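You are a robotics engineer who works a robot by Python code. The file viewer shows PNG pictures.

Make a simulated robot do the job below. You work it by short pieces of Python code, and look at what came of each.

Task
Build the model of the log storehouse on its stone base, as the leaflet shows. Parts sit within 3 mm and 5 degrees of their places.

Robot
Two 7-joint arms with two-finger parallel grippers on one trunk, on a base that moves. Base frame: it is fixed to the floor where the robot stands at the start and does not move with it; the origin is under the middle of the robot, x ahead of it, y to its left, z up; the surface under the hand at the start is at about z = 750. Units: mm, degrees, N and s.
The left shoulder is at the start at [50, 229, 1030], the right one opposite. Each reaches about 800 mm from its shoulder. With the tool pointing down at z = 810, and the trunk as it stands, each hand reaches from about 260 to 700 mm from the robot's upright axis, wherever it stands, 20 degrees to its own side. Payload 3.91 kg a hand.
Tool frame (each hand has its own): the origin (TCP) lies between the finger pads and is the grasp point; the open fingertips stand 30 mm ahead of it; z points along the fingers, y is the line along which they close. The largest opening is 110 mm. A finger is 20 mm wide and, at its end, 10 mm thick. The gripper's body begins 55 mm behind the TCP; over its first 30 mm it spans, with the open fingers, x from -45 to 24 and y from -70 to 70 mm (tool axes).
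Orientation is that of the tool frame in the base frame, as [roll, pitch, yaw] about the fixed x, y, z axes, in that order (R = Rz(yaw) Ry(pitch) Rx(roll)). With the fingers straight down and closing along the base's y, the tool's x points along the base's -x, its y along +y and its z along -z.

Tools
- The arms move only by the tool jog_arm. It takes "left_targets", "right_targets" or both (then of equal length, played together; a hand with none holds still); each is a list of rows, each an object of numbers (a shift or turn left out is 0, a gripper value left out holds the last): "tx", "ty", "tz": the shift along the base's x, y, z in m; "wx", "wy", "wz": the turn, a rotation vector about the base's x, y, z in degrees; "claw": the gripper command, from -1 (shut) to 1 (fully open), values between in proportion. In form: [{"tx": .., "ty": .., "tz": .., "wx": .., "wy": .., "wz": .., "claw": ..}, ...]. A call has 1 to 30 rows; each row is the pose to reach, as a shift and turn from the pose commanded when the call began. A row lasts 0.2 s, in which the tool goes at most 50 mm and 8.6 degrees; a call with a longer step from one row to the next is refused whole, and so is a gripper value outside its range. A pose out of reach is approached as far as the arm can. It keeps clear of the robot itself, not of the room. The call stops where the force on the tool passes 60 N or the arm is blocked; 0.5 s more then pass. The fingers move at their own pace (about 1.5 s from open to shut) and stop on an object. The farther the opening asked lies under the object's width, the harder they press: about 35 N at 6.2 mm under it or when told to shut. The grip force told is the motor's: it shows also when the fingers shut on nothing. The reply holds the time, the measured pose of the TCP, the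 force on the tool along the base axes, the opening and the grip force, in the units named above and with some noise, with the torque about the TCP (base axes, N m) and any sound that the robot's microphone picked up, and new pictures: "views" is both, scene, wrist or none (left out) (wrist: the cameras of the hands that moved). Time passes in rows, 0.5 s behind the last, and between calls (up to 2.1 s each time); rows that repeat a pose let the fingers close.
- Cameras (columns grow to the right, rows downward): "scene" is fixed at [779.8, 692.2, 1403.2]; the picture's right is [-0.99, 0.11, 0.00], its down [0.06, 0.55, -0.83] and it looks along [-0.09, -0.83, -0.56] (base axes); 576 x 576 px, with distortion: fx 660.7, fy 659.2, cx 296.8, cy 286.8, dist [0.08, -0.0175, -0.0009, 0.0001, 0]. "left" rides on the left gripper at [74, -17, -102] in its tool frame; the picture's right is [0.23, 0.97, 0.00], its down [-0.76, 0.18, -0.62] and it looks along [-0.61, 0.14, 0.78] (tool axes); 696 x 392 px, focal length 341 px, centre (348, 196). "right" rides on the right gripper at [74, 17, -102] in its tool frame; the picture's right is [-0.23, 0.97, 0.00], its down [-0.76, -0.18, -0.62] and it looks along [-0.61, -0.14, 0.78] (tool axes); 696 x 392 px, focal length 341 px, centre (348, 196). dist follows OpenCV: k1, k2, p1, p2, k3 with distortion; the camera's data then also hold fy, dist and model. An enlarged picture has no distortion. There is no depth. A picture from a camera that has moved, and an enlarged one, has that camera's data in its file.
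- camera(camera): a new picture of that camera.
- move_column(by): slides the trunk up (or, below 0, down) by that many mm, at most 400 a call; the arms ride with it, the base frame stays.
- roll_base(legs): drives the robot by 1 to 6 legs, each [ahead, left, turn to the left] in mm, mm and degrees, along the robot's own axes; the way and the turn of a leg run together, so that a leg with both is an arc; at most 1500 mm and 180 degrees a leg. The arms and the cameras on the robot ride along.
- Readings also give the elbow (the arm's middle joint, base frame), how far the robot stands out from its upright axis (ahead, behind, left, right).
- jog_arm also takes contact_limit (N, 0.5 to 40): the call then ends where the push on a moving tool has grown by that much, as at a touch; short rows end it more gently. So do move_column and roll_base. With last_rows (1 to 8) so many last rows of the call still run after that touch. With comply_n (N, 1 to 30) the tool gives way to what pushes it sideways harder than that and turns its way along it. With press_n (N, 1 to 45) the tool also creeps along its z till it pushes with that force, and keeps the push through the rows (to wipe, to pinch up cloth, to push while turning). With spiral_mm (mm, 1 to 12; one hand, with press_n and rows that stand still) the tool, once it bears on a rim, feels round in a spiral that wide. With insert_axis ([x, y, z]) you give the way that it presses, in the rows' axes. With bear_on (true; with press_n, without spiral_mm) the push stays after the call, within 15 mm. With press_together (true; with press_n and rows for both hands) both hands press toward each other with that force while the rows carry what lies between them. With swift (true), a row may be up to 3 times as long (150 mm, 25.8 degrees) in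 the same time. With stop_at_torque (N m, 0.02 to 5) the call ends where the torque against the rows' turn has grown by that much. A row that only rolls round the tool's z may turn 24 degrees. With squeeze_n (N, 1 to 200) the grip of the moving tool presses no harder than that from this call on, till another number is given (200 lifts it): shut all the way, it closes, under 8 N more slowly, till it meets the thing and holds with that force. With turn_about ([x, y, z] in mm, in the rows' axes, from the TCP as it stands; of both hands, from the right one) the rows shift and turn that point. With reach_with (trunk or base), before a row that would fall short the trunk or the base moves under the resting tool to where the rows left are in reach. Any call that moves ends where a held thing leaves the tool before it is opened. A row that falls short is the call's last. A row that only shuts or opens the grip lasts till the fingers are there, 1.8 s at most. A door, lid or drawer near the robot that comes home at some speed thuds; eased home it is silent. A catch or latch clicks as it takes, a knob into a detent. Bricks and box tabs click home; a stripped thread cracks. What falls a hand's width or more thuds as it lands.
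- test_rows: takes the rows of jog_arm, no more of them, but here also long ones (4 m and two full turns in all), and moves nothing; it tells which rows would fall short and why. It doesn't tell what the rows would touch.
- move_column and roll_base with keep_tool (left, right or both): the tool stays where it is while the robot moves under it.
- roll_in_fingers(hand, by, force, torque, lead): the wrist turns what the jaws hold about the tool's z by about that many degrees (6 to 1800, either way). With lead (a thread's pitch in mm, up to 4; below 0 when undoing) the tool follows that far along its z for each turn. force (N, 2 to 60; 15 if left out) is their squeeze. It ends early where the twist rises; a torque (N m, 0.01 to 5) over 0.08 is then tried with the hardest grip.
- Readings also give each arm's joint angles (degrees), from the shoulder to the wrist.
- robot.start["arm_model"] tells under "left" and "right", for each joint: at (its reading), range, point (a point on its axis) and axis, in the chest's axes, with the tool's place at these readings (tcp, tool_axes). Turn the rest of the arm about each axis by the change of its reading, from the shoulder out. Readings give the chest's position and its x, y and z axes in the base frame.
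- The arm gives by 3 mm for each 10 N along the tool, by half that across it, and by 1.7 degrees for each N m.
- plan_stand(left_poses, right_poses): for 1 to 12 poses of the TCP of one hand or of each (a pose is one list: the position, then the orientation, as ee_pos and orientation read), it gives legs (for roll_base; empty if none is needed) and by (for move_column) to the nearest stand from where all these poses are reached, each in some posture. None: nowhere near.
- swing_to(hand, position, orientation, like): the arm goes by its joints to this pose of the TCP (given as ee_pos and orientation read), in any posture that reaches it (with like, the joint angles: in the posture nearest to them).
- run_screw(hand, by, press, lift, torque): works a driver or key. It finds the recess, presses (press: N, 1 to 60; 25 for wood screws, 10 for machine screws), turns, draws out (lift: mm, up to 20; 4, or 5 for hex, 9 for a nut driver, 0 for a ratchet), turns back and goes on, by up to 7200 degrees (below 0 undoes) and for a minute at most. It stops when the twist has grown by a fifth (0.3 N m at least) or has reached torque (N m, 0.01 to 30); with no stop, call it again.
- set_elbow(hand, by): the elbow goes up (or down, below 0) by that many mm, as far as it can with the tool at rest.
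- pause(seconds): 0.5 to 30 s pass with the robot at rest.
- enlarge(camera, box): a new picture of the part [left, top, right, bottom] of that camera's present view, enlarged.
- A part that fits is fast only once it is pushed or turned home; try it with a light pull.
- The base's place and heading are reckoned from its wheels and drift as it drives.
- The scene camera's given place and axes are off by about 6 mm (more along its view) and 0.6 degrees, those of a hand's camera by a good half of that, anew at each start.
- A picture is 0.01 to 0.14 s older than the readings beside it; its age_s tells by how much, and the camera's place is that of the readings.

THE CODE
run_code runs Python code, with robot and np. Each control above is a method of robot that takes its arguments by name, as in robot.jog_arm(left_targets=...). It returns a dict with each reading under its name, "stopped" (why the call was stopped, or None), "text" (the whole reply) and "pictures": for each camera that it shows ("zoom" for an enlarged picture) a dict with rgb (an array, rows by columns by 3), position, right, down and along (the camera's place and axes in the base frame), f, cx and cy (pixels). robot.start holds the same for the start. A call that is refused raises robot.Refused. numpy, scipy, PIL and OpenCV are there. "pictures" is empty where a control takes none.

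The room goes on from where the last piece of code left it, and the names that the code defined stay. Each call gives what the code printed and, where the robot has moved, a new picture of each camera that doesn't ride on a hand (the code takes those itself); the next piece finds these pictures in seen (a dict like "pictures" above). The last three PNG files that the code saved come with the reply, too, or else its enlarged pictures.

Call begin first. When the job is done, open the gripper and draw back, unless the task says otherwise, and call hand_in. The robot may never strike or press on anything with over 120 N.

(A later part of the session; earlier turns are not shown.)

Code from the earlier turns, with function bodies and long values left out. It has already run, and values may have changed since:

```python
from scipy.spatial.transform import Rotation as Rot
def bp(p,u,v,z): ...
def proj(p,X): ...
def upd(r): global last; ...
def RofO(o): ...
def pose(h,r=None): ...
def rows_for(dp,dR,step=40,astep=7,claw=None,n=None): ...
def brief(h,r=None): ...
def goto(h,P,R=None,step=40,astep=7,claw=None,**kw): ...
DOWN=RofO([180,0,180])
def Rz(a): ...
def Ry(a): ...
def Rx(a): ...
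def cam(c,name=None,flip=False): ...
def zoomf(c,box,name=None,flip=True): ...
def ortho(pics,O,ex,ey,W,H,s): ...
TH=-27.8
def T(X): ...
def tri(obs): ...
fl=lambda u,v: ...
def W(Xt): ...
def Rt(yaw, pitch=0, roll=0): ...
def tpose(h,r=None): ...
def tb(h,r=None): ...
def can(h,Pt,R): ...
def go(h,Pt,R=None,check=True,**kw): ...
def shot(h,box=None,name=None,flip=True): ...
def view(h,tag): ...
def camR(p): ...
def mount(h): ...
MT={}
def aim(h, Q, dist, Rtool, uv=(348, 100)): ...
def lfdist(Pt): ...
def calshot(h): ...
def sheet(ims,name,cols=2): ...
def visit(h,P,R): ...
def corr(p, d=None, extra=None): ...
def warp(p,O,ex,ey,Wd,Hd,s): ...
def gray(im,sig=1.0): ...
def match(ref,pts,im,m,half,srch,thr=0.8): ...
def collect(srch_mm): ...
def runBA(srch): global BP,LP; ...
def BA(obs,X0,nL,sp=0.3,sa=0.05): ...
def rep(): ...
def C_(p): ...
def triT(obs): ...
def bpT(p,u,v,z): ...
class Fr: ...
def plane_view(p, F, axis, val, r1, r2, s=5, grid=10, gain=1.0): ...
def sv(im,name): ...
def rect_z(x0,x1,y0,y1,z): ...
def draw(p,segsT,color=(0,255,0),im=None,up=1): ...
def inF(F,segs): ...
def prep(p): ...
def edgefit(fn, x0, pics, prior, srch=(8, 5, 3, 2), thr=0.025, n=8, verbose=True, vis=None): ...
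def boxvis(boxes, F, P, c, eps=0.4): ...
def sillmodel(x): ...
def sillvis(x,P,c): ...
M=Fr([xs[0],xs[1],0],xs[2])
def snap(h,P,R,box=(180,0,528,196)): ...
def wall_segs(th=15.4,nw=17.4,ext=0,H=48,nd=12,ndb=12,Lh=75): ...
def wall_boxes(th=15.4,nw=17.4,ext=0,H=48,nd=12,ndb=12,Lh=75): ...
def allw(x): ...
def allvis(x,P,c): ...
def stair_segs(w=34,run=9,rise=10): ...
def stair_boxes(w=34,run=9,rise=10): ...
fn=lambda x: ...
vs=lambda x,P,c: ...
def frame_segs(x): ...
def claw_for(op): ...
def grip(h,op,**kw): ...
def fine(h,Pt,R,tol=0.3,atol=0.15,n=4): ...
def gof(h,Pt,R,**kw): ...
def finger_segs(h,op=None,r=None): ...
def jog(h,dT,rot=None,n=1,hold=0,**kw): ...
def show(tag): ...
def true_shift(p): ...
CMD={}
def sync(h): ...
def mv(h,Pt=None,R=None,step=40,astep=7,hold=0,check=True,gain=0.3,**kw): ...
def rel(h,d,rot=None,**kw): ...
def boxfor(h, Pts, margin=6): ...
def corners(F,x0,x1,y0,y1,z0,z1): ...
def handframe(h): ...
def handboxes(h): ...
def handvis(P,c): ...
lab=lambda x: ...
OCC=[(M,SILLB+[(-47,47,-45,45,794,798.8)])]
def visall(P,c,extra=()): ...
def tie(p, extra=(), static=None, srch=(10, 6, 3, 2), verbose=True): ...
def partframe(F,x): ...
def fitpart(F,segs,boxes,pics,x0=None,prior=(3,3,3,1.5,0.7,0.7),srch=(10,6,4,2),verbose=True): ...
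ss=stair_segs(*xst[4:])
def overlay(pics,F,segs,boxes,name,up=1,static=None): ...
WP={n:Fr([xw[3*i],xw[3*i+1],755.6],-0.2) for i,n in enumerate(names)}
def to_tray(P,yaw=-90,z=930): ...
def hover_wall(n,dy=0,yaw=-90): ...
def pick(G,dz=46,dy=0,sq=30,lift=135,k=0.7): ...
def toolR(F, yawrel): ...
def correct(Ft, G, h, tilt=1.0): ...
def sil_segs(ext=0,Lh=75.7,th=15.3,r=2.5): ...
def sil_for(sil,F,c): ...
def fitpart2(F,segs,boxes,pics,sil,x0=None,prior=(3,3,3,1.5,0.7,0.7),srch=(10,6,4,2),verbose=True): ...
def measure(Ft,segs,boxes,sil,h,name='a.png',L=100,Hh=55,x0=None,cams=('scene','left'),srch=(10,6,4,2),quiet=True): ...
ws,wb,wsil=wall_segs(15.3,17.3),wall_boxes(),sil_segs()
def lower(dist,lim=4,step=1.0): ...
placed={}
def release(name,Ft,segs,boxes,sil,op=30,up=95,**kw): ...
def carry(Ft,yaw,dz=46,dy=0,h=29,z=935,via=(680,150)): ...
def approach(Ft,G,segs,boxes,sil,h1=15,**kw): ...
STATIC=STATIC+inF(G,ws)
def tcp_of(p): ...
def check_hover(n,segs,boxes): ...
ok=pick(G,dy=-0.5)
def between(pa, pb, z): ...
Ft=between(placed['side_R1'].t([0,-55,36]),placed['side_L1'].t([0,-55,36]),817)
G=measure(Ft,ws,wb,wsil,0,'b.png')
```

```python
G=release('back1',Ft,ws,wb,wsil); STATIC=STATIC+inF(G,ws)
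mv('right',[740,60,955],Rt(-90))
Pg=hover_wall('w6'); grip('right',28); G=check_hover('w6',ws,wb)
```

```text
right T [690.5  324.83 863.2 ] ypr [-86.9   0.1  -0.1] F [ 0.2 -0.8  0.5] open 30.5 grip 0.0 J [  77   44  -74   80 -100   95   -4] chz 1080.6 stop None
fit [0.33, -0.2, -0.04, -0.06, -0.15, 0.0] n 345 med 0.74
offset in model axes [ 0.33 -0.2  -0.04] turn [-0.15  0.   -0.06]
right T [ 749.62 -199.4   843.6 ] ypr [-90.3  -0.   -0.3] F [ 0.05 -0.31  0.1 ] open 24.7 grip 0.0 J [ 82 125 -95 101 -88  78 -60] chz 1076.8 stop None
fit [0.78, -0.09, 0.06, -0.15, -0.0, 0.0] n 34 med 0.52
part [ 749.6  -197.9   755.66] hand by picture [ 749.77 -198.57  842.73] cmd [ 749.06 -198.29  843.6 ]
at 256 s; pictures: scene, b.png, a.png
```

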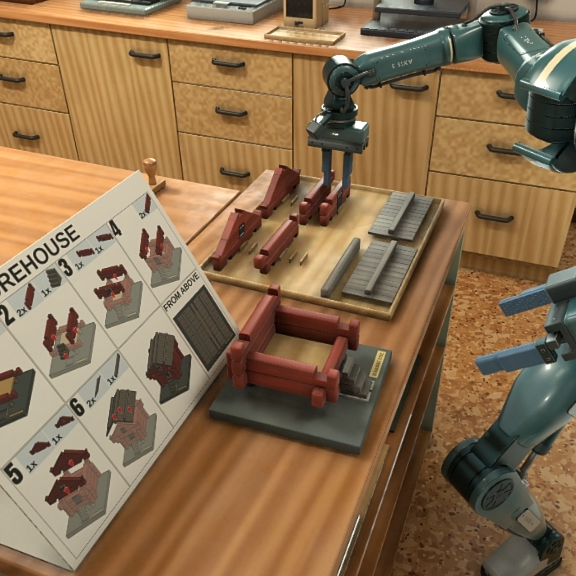

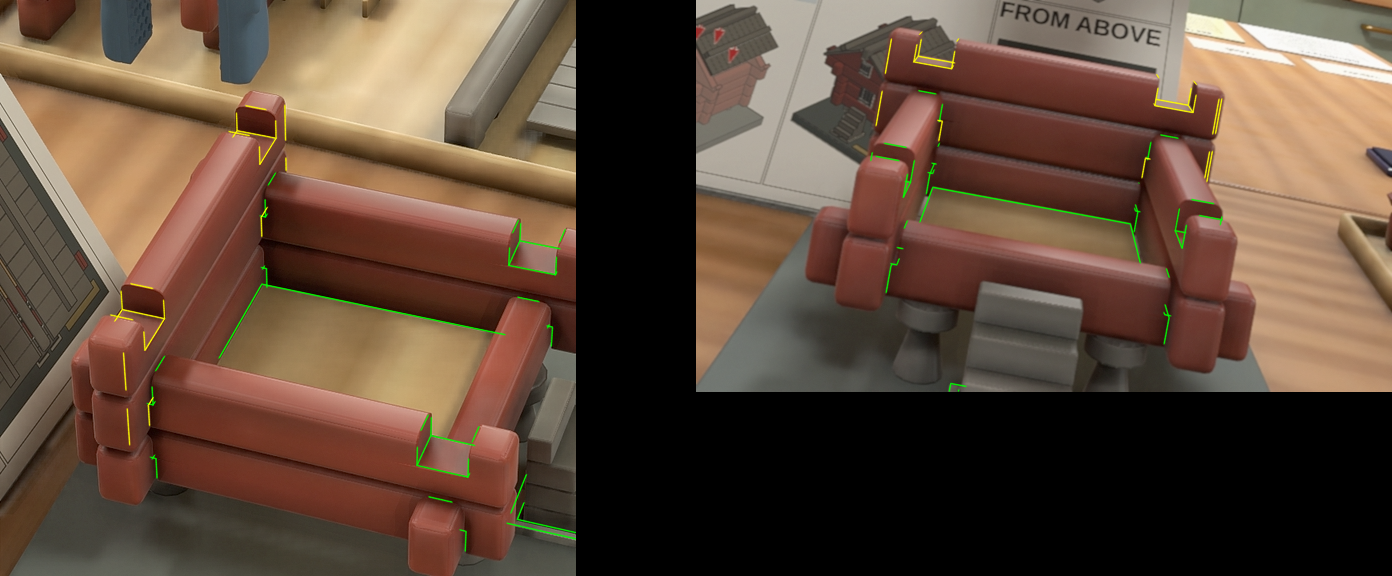

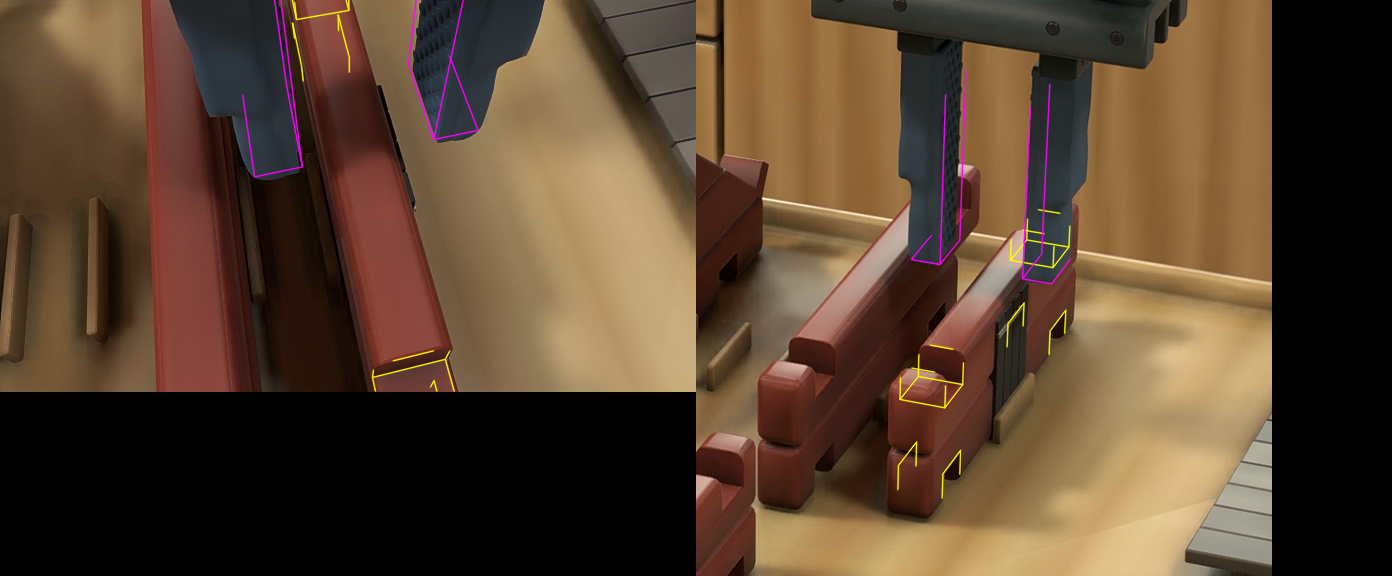

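```python
G.o[0]-=0.3
ok=pick(G,dy=-0.7,lift=150); assert ok
Ft=between(placed['side_R1'].t([0,55,36]),placed['side_L1'].t([0,55,36]),817); print(M.inv(Ft.o),Ft.a-M.a)
carry(Ft,M.a-90,z=950,via=(660,60))
G=measure(Ft,ws,wb,wsil,29)
```

```text
right T [ 748.02 -195.95  800.4 ] ypr [-90.   -0.1   0.2] F [ 0.   -0.22  0.5 ] open 28.6 grip 0.0 J [  82  123 -103  100  -89   70  -59] chz 1076.8 stop None
right T [ 748.16 -195.99  800.4 ] ypr [-90.   -0.1   0.2] F [ 0.27  0.14 -0.4 ] open 15.4 grip 28.5 J [  82  123 -103  100  -89   70  -59] chz 1076.8 stop None
right T [ 748.57 -196.56  817.5 ] ypr [-90.1   0.    0.2] F [ 0.16  0.76 -0.5 ] open 15.4 grip 28.2 J [ 81 124 -99 101 -88  73 -59] chz 1074.1 stop None
right T [ 748.08 -196.26  950.4 ] ypr [-90.1  -0.1   0.2] F [-0.13 -0.18  0.  ] open 15.4 grip 27.9 J [ 79 126 -75 101 -82  94 -60] chz 1076.2 stop None
[-55.29   0.13 817.  ] -0.08455877430109915
right T [578.66 319.11 893.2 ] ypr [-87.3   0.1  -0. ] F [ 0.5 -0.3 -1.1] open 15.4 grip 29.1 J [ 80  43 -78 100 -96  96  18] chz 1089.9 stop None
fit [-0.84, -0.48, 0.74, -0.97, -0.24, 0.0] n 318 med 0.53
offset in model axes [-0.84 -0.48 29.74] turn [-0.24 -0.   -0.97]
at 268 s; pictures: scene, a.png
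```

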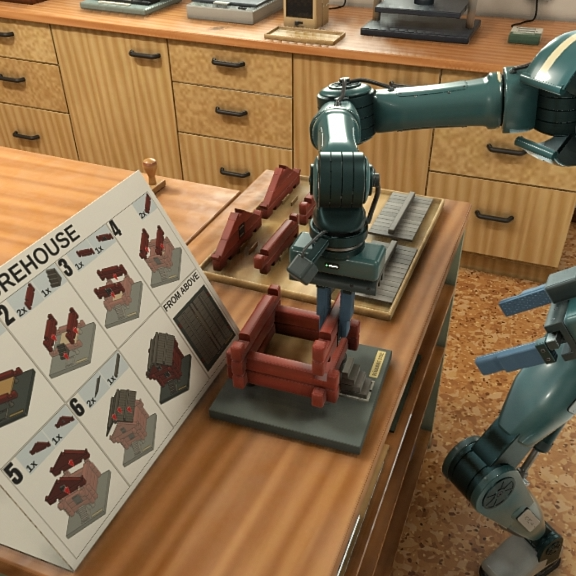

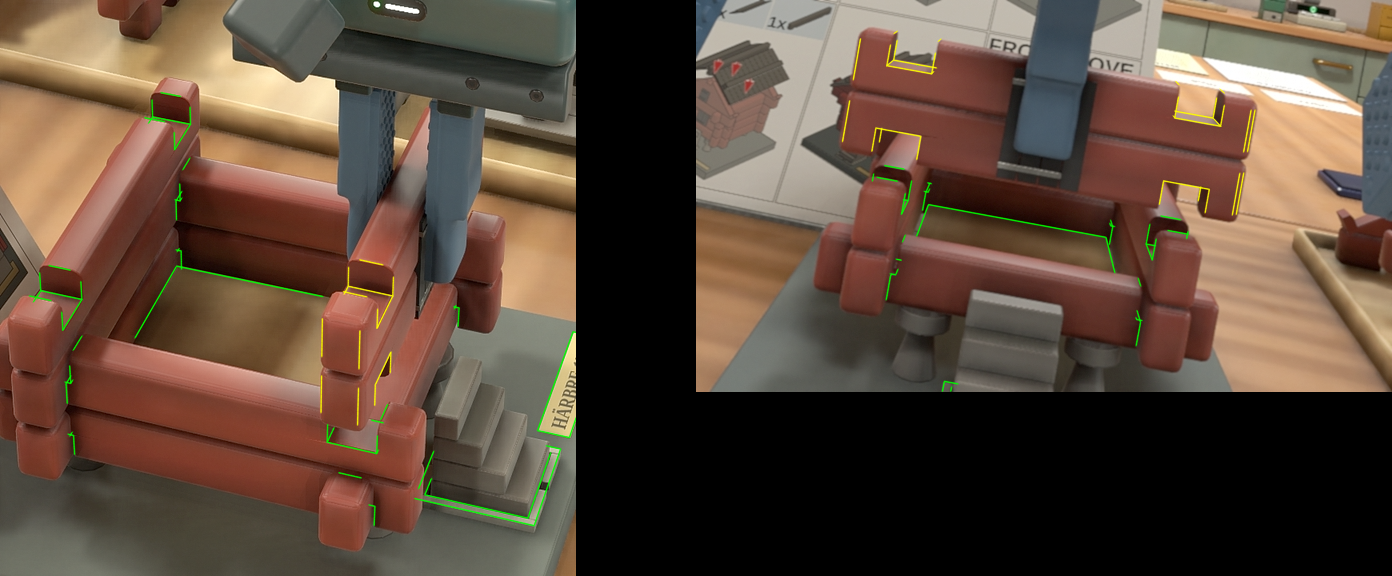

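```python
def hand_yaw(Ft):
    yc=(Rz(-TH)*CMD['right'][1]*DOWN.inv()).as_euler('xyz',degrees=True)[2]; yr=tpose('right')[1][0]
    f=lambda y:(y+90-Ft.a+90)%180-90
    return 0.5*(f(yc)+f(yr))
def measure(Ft,segs,boxes,sil,h,name='a.png',L=100,Hh=55,held=True,cams=('scene','left'),srch=(10,6,4,2),quiet=True):
    g=Fr(Ft.o+[0,0,h],R=Ft.R)
    P=corners(g,-12,12,-L+15,L-15,-h-10,Hh)+corners(M,-70,70,-65,65,790,815)
    ps=[]
    if 'scene' in cams: ps.append(shot('scene',boxfor('scene',corners(g,-25,25,-L+15,L-15,-h-10,Hh)+corners(M,-60,60,-60,60,800,815))))
    if 'left' in cams:
        b=np.array(boxfor('left',P,3)); hgt=b[3]-b[1]; wd=b[2]-b[0]
        if wd<hgt*696/392: e=(hgt*696/392-wd)/2; b[0]-=e; b[2]+=e
        ps.append(shot('left',np.clip(b,0,[696,392,696,392])))
    for p in ps: tie(p,[(g,boxes)],verbose=not quiet)
    x0=np.zeros(6); pr=(3,3,3,0.3,0.15,0.05)
    if held: x0[3]=hand_yaw(Ft); pr=(3,3,3,0.07,0.1,0.03)
    x,al=fitpart2(g,segs,boxes,ps,sil,x0=x0,srch=srch,prior=pr,verbose=False)
    G=partframe(g,x); overlay(ps,G,segs,boxes,name); measure.ps=ps
    print('offset in model axes',M.R.inv().apply(G.o-Ft.o),'turn',M.R.inv().apply((G.R*Ft.R.inv()).as_rotvec(degrees=True)),'hand yaw',round(x0[3],2))
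    return G
def release(name,Ft,segs,boxes,sil,op=30,up=95,**kw):
    global STATIC
    rel('right',[0,0,-0.6],hold=1)
    grip('right',op); upd(robot.pause(seconds=0.5)); tb('right')
    r=rel('right',[0,0,40],step=8,contact_limit=5)
    assert not r['stopped']
    rel('right',[0,0,up-40])
    G=measure(Ft,segs,boxes,sil,0,'b.png',held=False,**kw); placed[name]=G; OCC.append((G,boxes)); STATIC=STATIC+inF(G,segs); return G
G=measure(Ft,ws,wb,wsil,29)
G=approach(Ft,G,ws,wb,wsil)
lower(19)
G=measure(Ft,ws,wb,wsil,0,'b.png')
```

```text
offset in model axes [-0.23 -0.54 29.65] turn [-0.11 -0.01 -0.21] hand yaw -0.13
offset in model axes [-0.57 -0.29 15.38] turn [-0.06 -0.    0.13] hand yaw 0.22
offset in model axes [ 0.18  0.1  15.19] turn [-0.07  0.    0.08] hand yaw 0.16
lowered 15.0 | stopped in row 19 (right hand): the force on the tool change []
right T [580.84 319.47 862.7 ] ypr [-86.8  -0.2   0.1] F [0.44 0.23 0.5 ] open 15.4 grip 28.8 J [ 77  43 -80 100 -99  93  16] chz 1089.8 stop None
offset in model axes [ 0.52  0.62 -1.25] turn [ 0.13 -0.    0.13] hand yaw 0.16
at 275 s; pictures: scene, a.png, b.png
```

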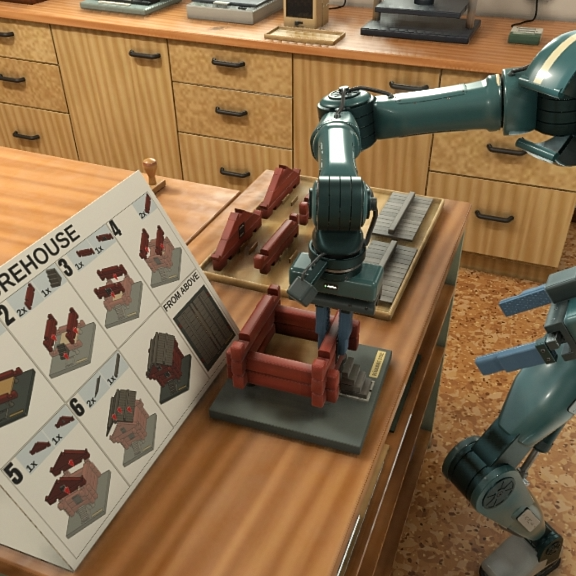

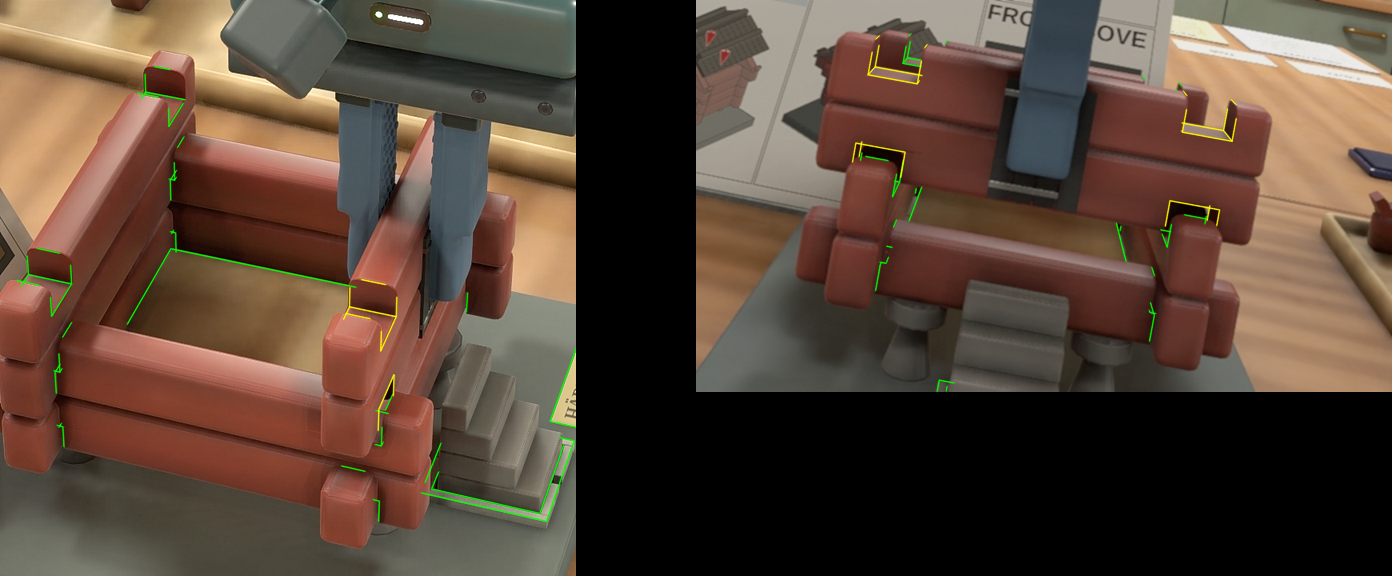

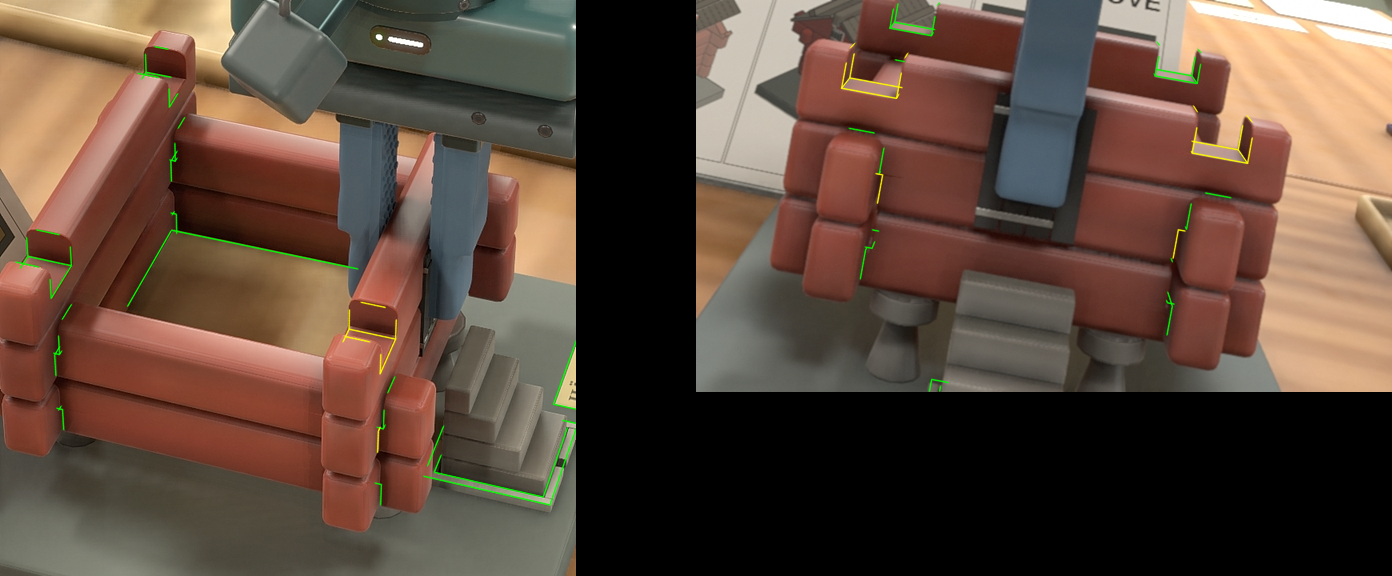

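```python
STATIC=STATIC+inF(OCC[1][0],ss)
G=release('front1',Ft,ws,wb,wsil)
mv('right',[700,100,960],Rt(-90))
wsA,wbA,wsilA=wall_segs(15.3,17.3,24),wall_boxes(ext=24),sil_segs(24)
wsB,wbB,wsilB=wall_segs(15.3,17.3,-24),wall_boxes(ext=-24),sil_segs(-24)
Pg=hover_wall('w2'); G=check_hover('w2',wsA,wbA)
```

```text
right T [579.07 320.68 862.9 ] ypr [-86.8  -0.2   0.1] F [ 0.23 -0.44 -0.2 ] open 30.5 grip 0.1 J [ 77  43 -80 100 -99  93  16] chz 1089.8 stop None
offset in model axes [ 0.46  0.25 -0.43] turn [-0.05 -0.    0.15] hand yaw 0.0
right T [789.15   2.65 843.5 ] ypr [-90.1  -0.1   0. ] F [ 0.67  0.24 -0.4 ] open 23.4 grip 0.2 J [ 66  96 -78  98 -89  78 -33] chz 1089.9 stop None
Traceback (most recent call last):
  File "code54", line 6, in check_hover
    x=fitpart(F,segs,boxes,[a],prior=(2,1,.2,.3,.01,.01),srch=(12,8,4,3))
  File "code42", line 33, in fitpart
    return edgefit(f,np.zeros(6) if x0 is None else x0,pics,prior,srch=srch,vis=lambda x,P,c:visall(P,c,[(partframe(F,x),boxes)]),verbose=verbose)
  File "code28", line 44, in edgefit
    r=f(x); J=np.stack([(f(x+np.eye(len(x))[a]*1e-3)-r)/1e-3 for a in range(len(x))],1)
  File "code28", line 42, in f
    return np.r_[np.concatenate(r),(x-x0)/prior]
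                 ~~~~~~~~~~~~~~^^^
ValueError: need at least one array to concatenate
at 285 s; pictures: scene, b.png
```

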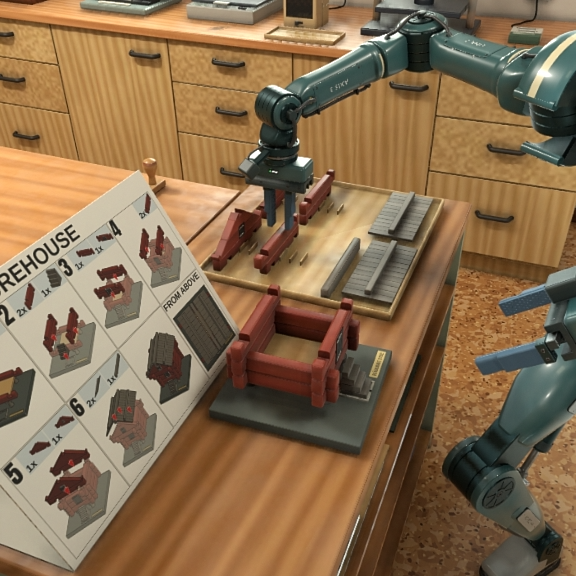

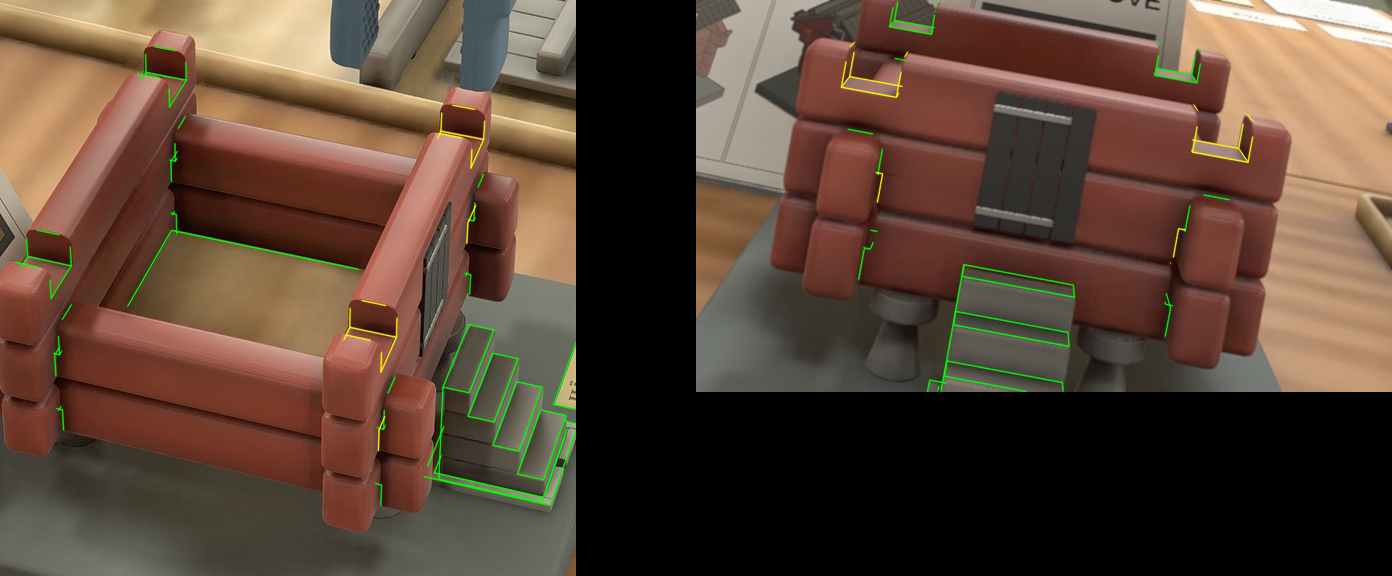

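```python
F=WP['w2']
a=shot('right',[230,0,470,200]); b=shot('scene',boxfor('scene',corners(F,-30,30,-80,100,0,70)))
x=fitpart(F,wsA,wbA,[b],prior=(2,2,.1,.3,.01,.01),srch=(8,4,3))
ims=[draw(p,finger_segs('right'),(255,0,255),draw(p,inF(F,wsA),(255,255,0),up=2),up=2) for p in (b,)]
sv(ims[0],'a.png'); sv(a['rgb'][::-1,::-1].copy(),'b.png'); print(CMD['right'][0],tcp_of(a))
```

```text
fit [-0.16, 1.27, 0.01, -0.08, -0.0, 0.0] n 120 med 0.72
[790.24   2.25 843.57] [790.16   1.55 842.59]
at 285 s; pictures: a.png, b.png
```

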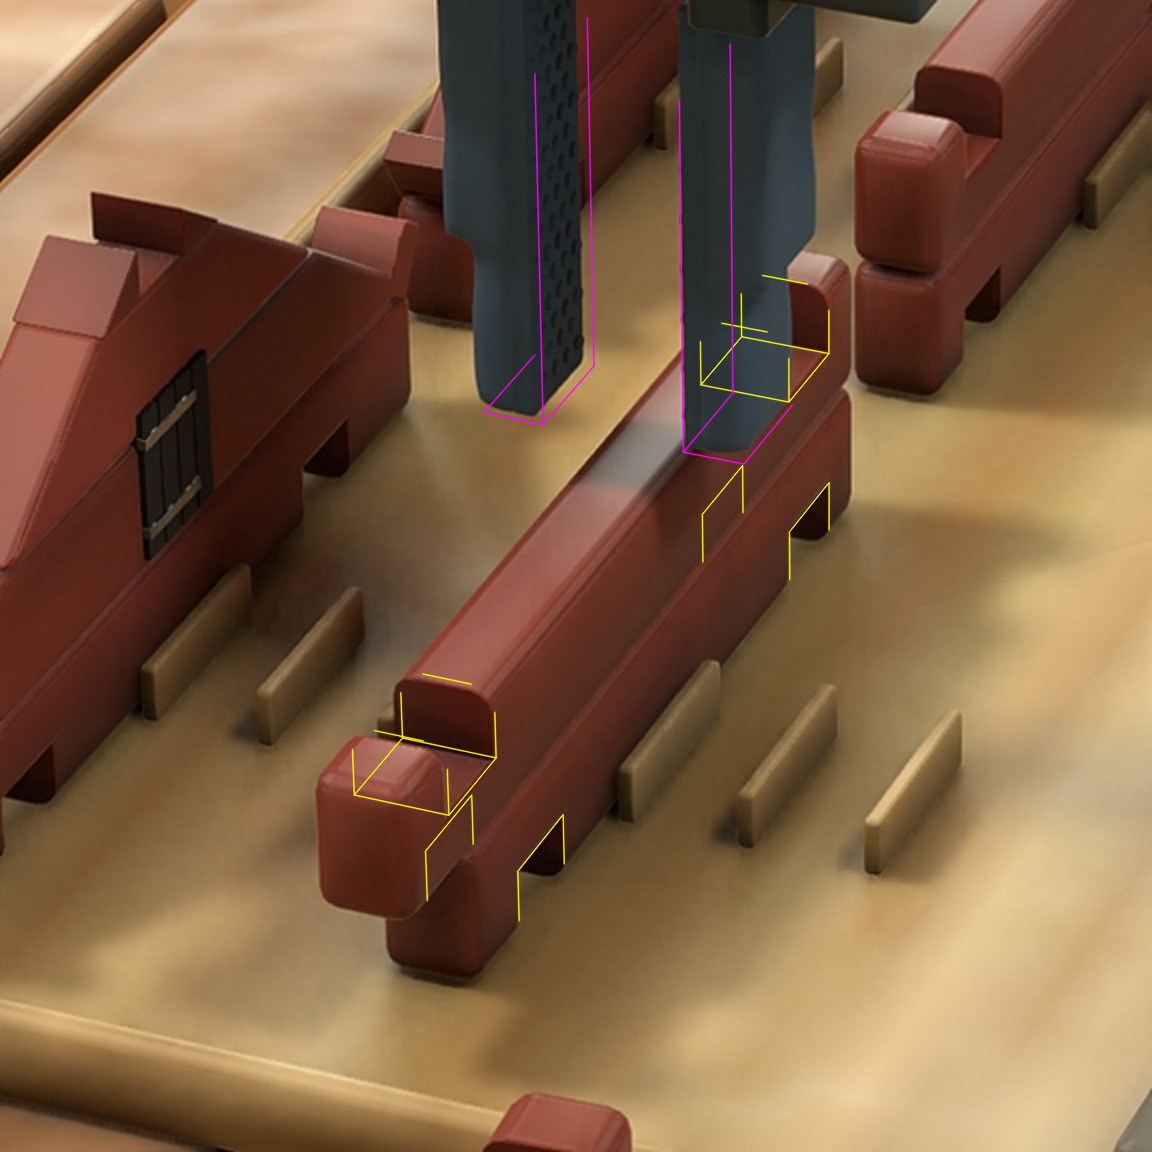

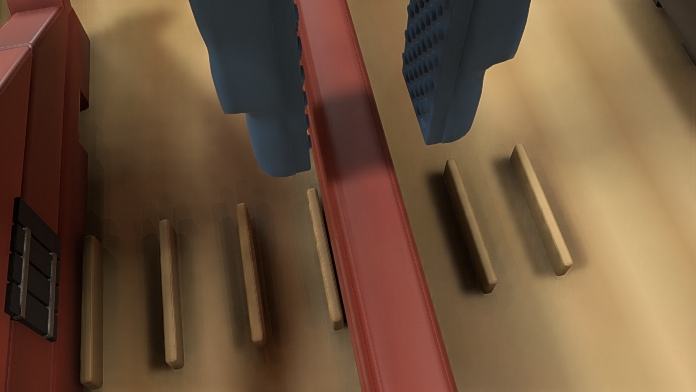

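```python
def byCMD(F): return Fr(F.o+tpose('right')[0]-CMD['right'][0],R=F.R)
ok=pick(byCMD(WP['w2']),lift=165); assert ok
Ft=between(placed['back1'].t([0,-55,36]),placed['front1'].t([0,-55,36]),841); print(M.inv(Ft.o),Ft.a-M.a)
carry(Ft,M.a,z=968,via=(700,120))
G=measure(Ft,wsA,wbA,wsilA,29,L=115)
```

```text
right T [791.99   1.55 802.  ] ypr [-90.2  -0.1   0. ] F [0.62 0.33 0.2 ] open 23.4 grip 0.1 J [ 62  93 -81  95 -90  71 -34] chz 1089.9 stop None
right T [791.94   1.86 801.9 ] ypr [-90.1  -0.1   0. ] F [ 0.35  0.19 -0.1 ] open 15.5 grip 28.8 J [ 62  93 -81  95 -90  71 -34] chz 1089.9 stop None
right T [789.94   1.15 817.7 ] ypr [-90.1  -0.1   0.1] F [-0.49 -0.14 -0.2 ] open 15.5 grip 28.4 J [ 63  94 -79  96 -90  73 -33] chz 1089.8 stop None
right T [791.08   1.98 967.1 ] ypr [-90.2  -0.1   0. ] F [ 0.06 -0.76  0.1 ] open 15.5 grip 29.0 J [ 72  96 -61  97 -87 100 -34] chz 1089.8 stop None
[  0.06 -54.84 841.  ] -270.26213536857944
right T [637.17 267.32 915.5 ] ypr [ 2.8 -0.   0.1] F [ 0.14 -0.27 -0.5 ] open 15.5 grip 28.6 J [ 81  54 -74 102 -94 100 -82] chz 1083.1 stop None
offset in model axes [-0.5   1.11 29.04] turn [ 0.   -0.37  0.17] hand yaw 0.08
at 297 s; pictures: scene, a.png
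```

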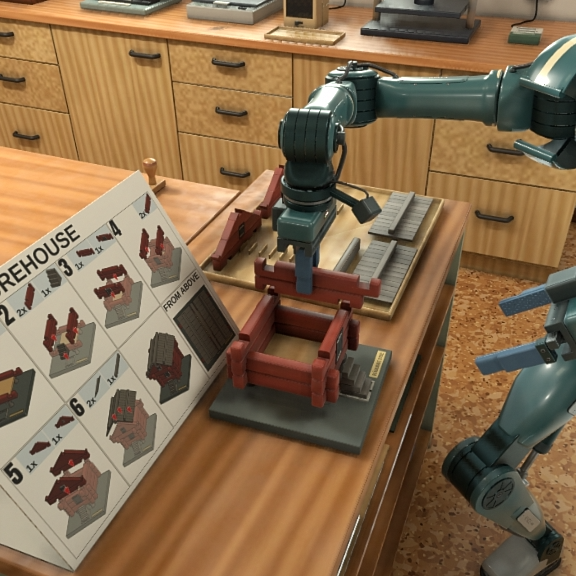

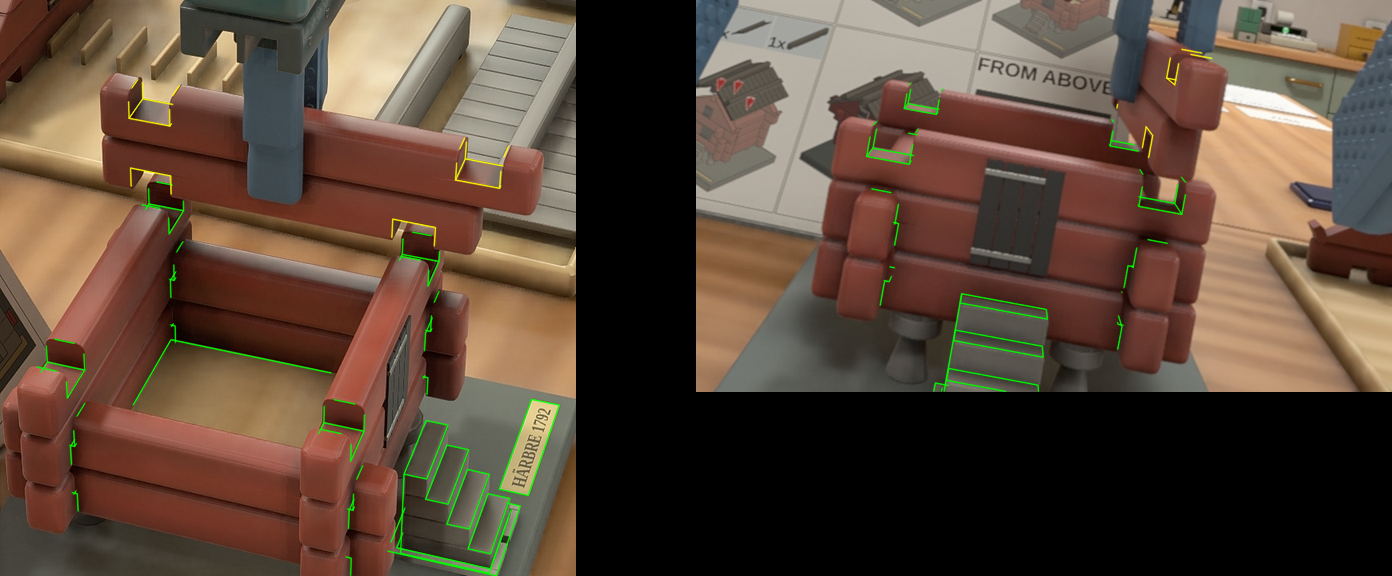

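```python
G=approach(Ft,G,wsA,wbA,wsilA,L=115)
lower(19)
G=measure(Ft,wsA,wbA,wsilA,0,'b.png',L=115)
```

```text
offset in model axes [-0.18  0.05 15.11] turn [ 0.01 -0.26  0.09] hand yaw -0.01
lowered 13.2 | stopped in row 18 (right hand): the force on the tool change []
right T [637.42 265.98 888.6 ] ypr [ 2.8 -0.   0.1] F [ 0.76 -0.16  0.4 ] open 15.5 grip 28.1 J [ 78  55 -75 102 -96  96 -82] chz 1083.0 stop None
offset in model axes [ 0.43 -0.48  0.02] turn [-0.01 -0.31  0.04] hand yaw -0.01
at 303 s; pictures: scene, a.png, b.png
```

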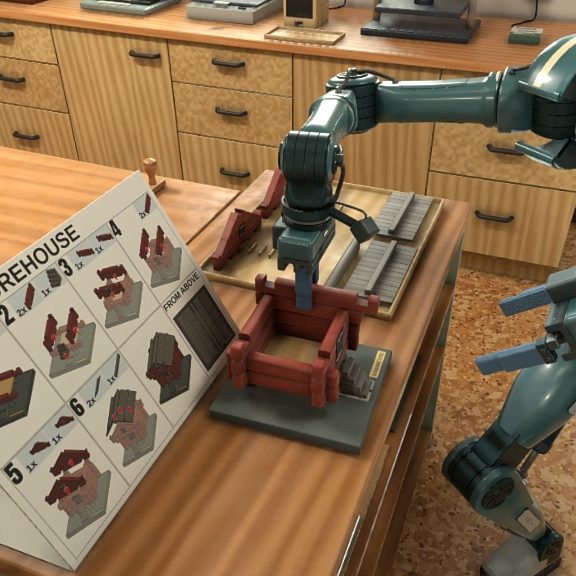

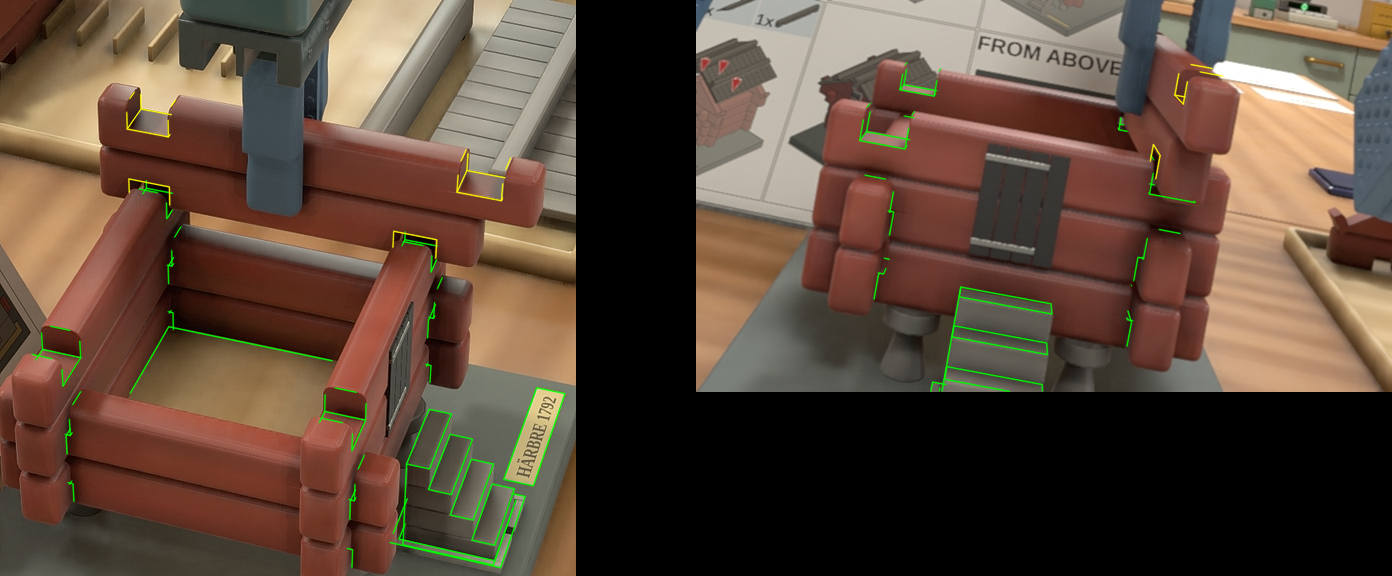

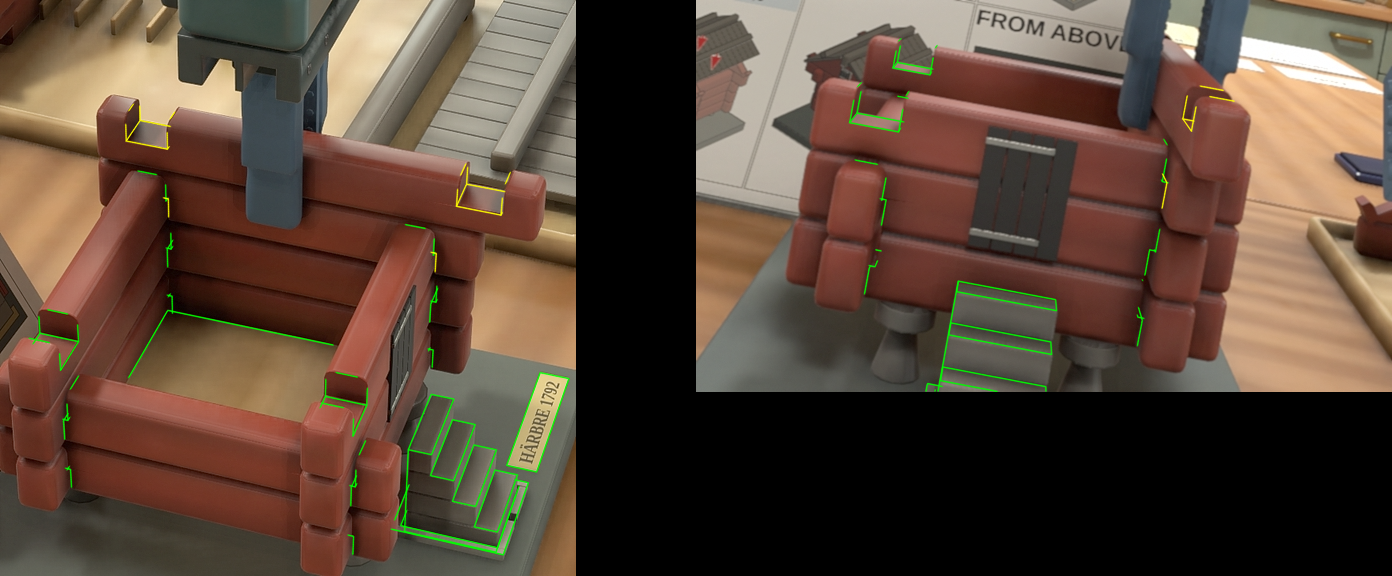

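```python
G=release('side_R2',Ft,wsA,wbA,wsilA,L=115)
mv('right',[720,60,975],Rt(-60))
Pg=hover_wall('w5'); G=check_hover('w5',wsB,wbB)
```

```text
right T [638.16 266.72 885.9 ] ypr [ 2.8 -0.1  0.2] F [ 0.09  0.05 -0.6 ] open 30.7 grip 0.0 J [ 78  55 -75 102 -96  96 -82] chz 1083.1 stop None
offset in model axes [0.13 0.12 0.46] turn [-0.01 -0.35  0.3 ] hand yaw 0.0
right T [ 789.   -187.91  844.5 ] ypr [-90.2   0.2   0.1] F [-0.04 -0.14 -0.2 ] open 23.7 grip 0.0 J [ 80 117 -95  92 -86  76 -61] chz 1086.5 stop None
fit [-0.88, 0.62, 0.07, -0.2, -0.0, 0.0] n 35 med 0.49
part [ 789.04 -187.68  755.67] hand by picture [ 788.58 -187.26  843.38] cmd [ 789.65 -188.19  843.87]
at 314 s; pictures: scene, b.png, a.png
```

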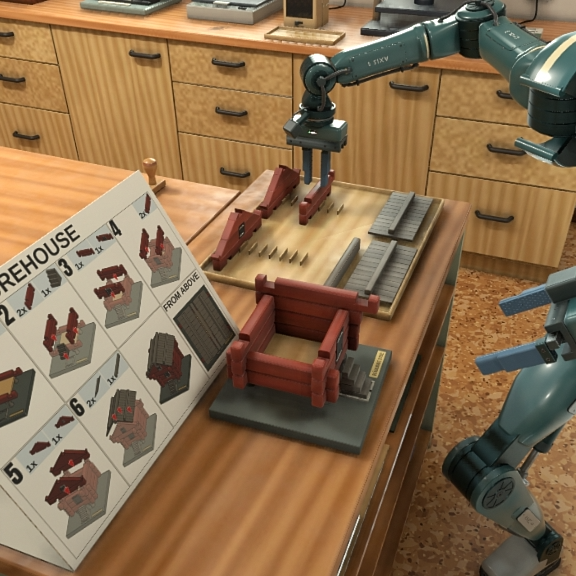

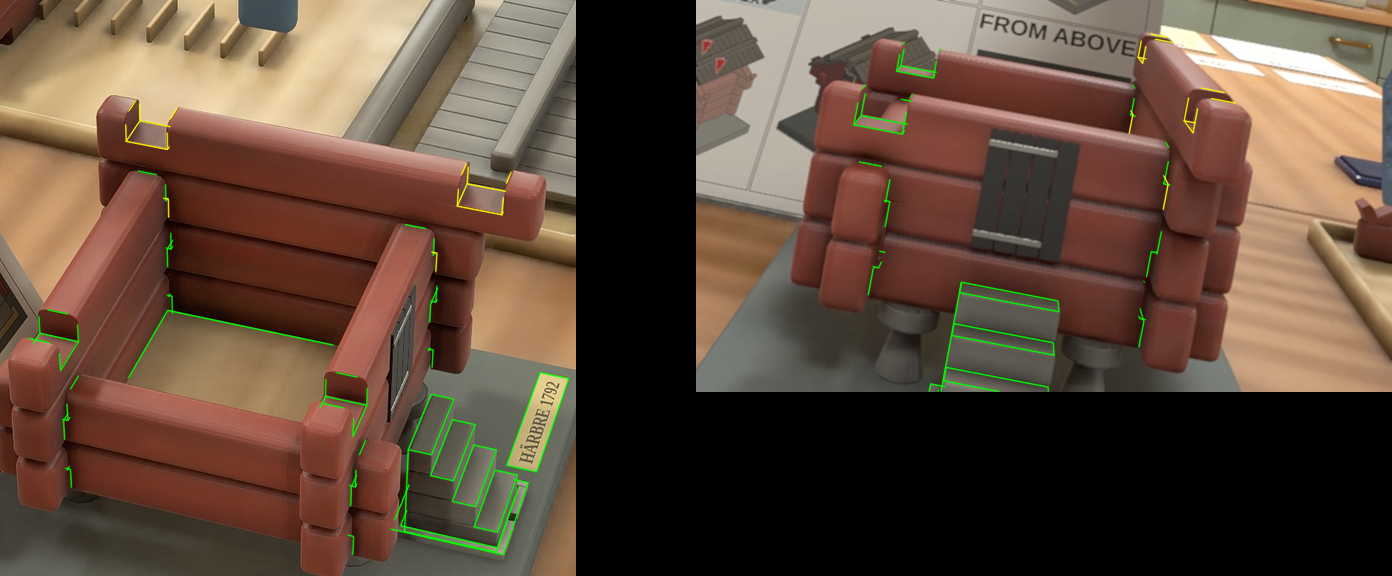

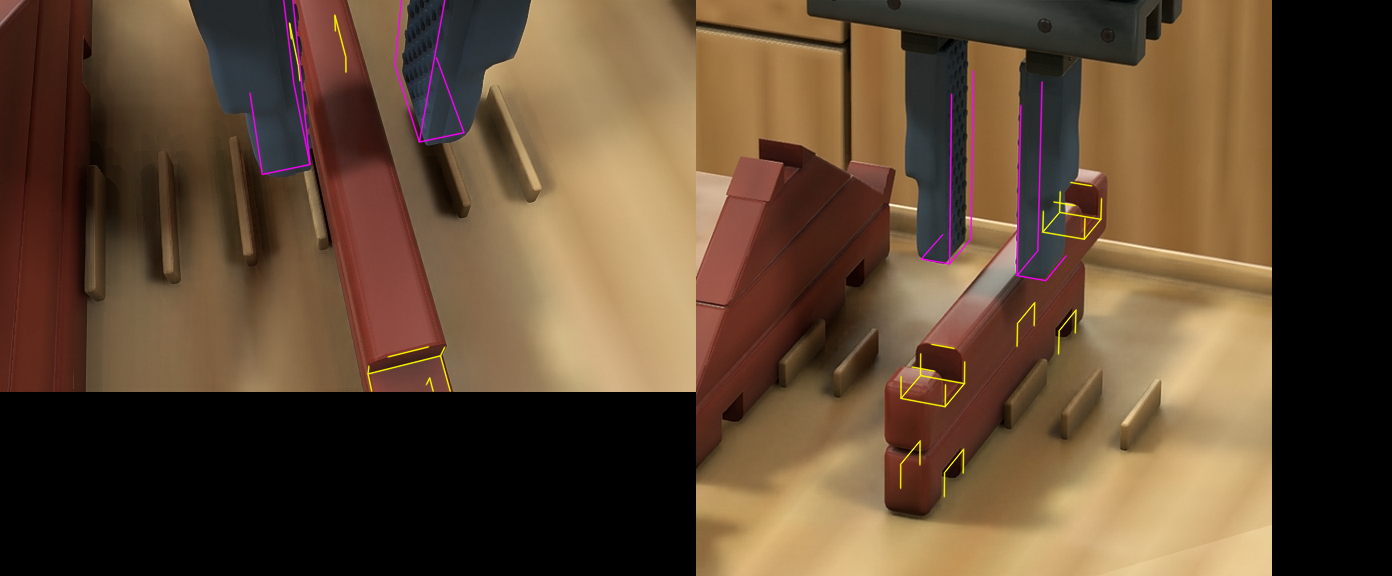

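```python
ok=pick(G,dy=-0.5,lift=170); assert ok
Ft=between(placed['front1'].t([0,55,36]),placed['back1'].t([0,55,36]),841); print(M.inv(Ft.o),Ft.a-M.a)
carry(Ft,M.a-180,z=972,via=(690,100))
G=measure(Ft,wsB,wbB,wsilB,29,L=115)
```

```text
right T [ 789.29 -188.66  799.9 ] ypr [-90.2   0.2   0.1] F [0.08 0.49 0.  ] open 23.7 grip 0.0 J [  78  114 -102   90  -85   67  -61] chz 1086.5 stop None
right T [ 790.35 -188.33  802.3 ] ypr [-90.2   0.2   0.1] F [-1.16 -0.16  0.2 ] open 15.6 grip 27.0 J [  78  114 -102   90  -85   68  -61] chz 1086.5 stop None
right T [ 790.11 -189.36  818.  ] ypr [-90.1   0.2  -0. ] F [0.27 0.14 0.2 ] open 15.6 grip 27.3 J [  80  116 -100   91  -86   71  -61] chz 1086.8 stop None
right T [ 789.23 -188.13  970.5 ] ypr [-90.1   0.2  -0. ] F [-0.86  0.56 -0.1 ] open 15.6 grip 26.7 J [ 79 118 -73  91 -85  97 -62] chz 1090.7 stop None
[  0.14  55.16 841.  ] -90.2614795586758
right T [630.31 377.66 915.6 ] ypr [-176.6   -0.2   -0.1] F [-0.85 -0.11 -0.6 ] open 15.6 grip 26.6 J [ 82  34 -77  78 -98  97  94] chz 1100.7 stop None
offset in model axes [ 0.9   0.68 27.46] turn [-0.   -0.33  0.51] hand yaw 0.41
at 328 s; pictures: scene, a.png
```

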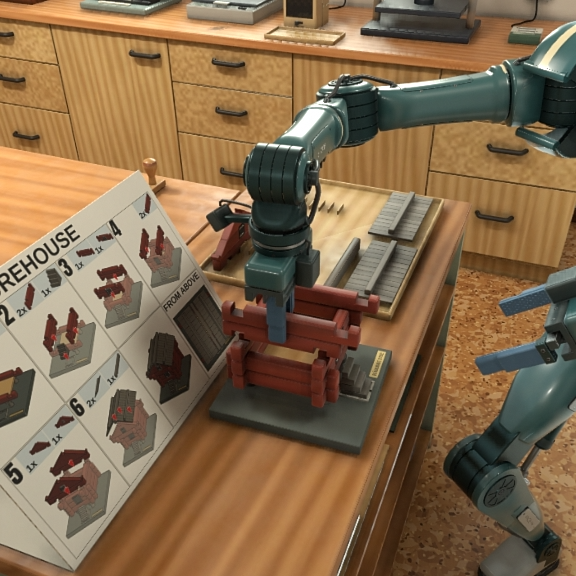

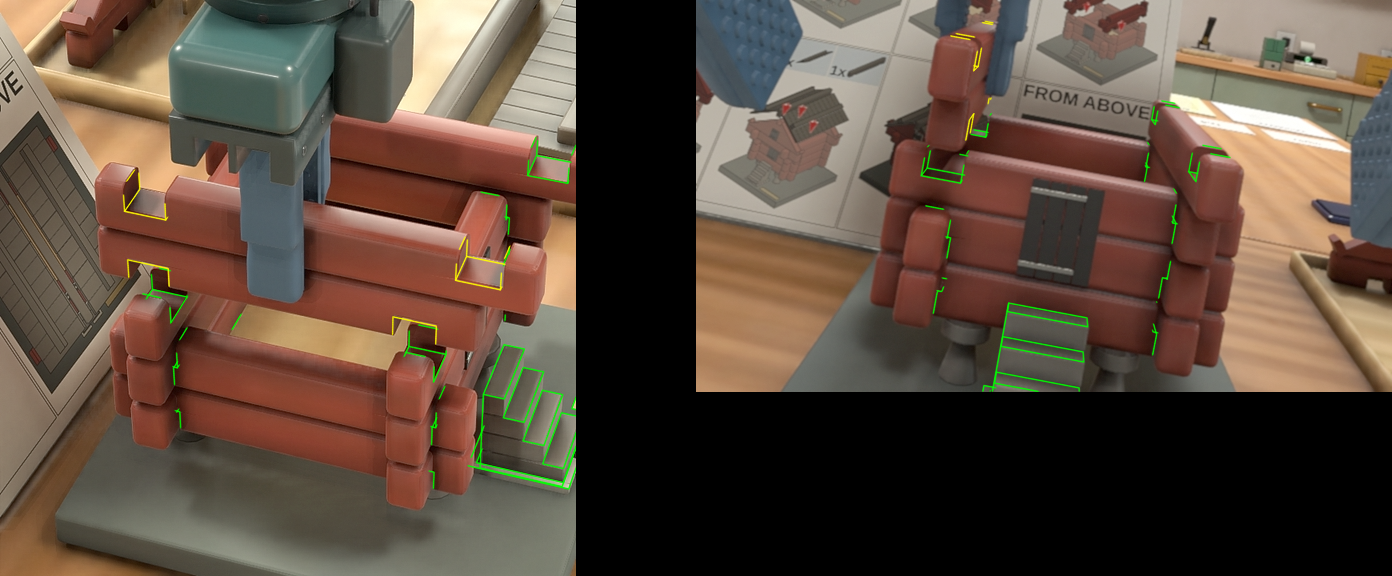

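```python
G=approach(Ft,G,wsB,wbB,wsilB,L=115)
lower(19)
G=measure(Ft,wsB,wbB,wsilB,0,'b.png',L=115)
```

```text
offset in model axes [ 0.26 -0.29 15.42] turn [-0.   -0.15  0.04] hand yaw -0.1
lowered 17.2 | stopped in row 19 (right hand): the force on the tool change []
right T [631.45 376.79 886.2 ] ypr [-177.1    0.2    0.1] F [0.07 0.72 0.2 ] open 15.6 grip 27.1 J [ 80  34 -78  78 -99  94  94] chz 1100.7 stop None
offset in model axes [ 0.16  0.92 -0.09] turn [ 0.   -0.28 -0.04] hand yaw -0.1
at 334 s; pictures: scene, a.png, b.png
```

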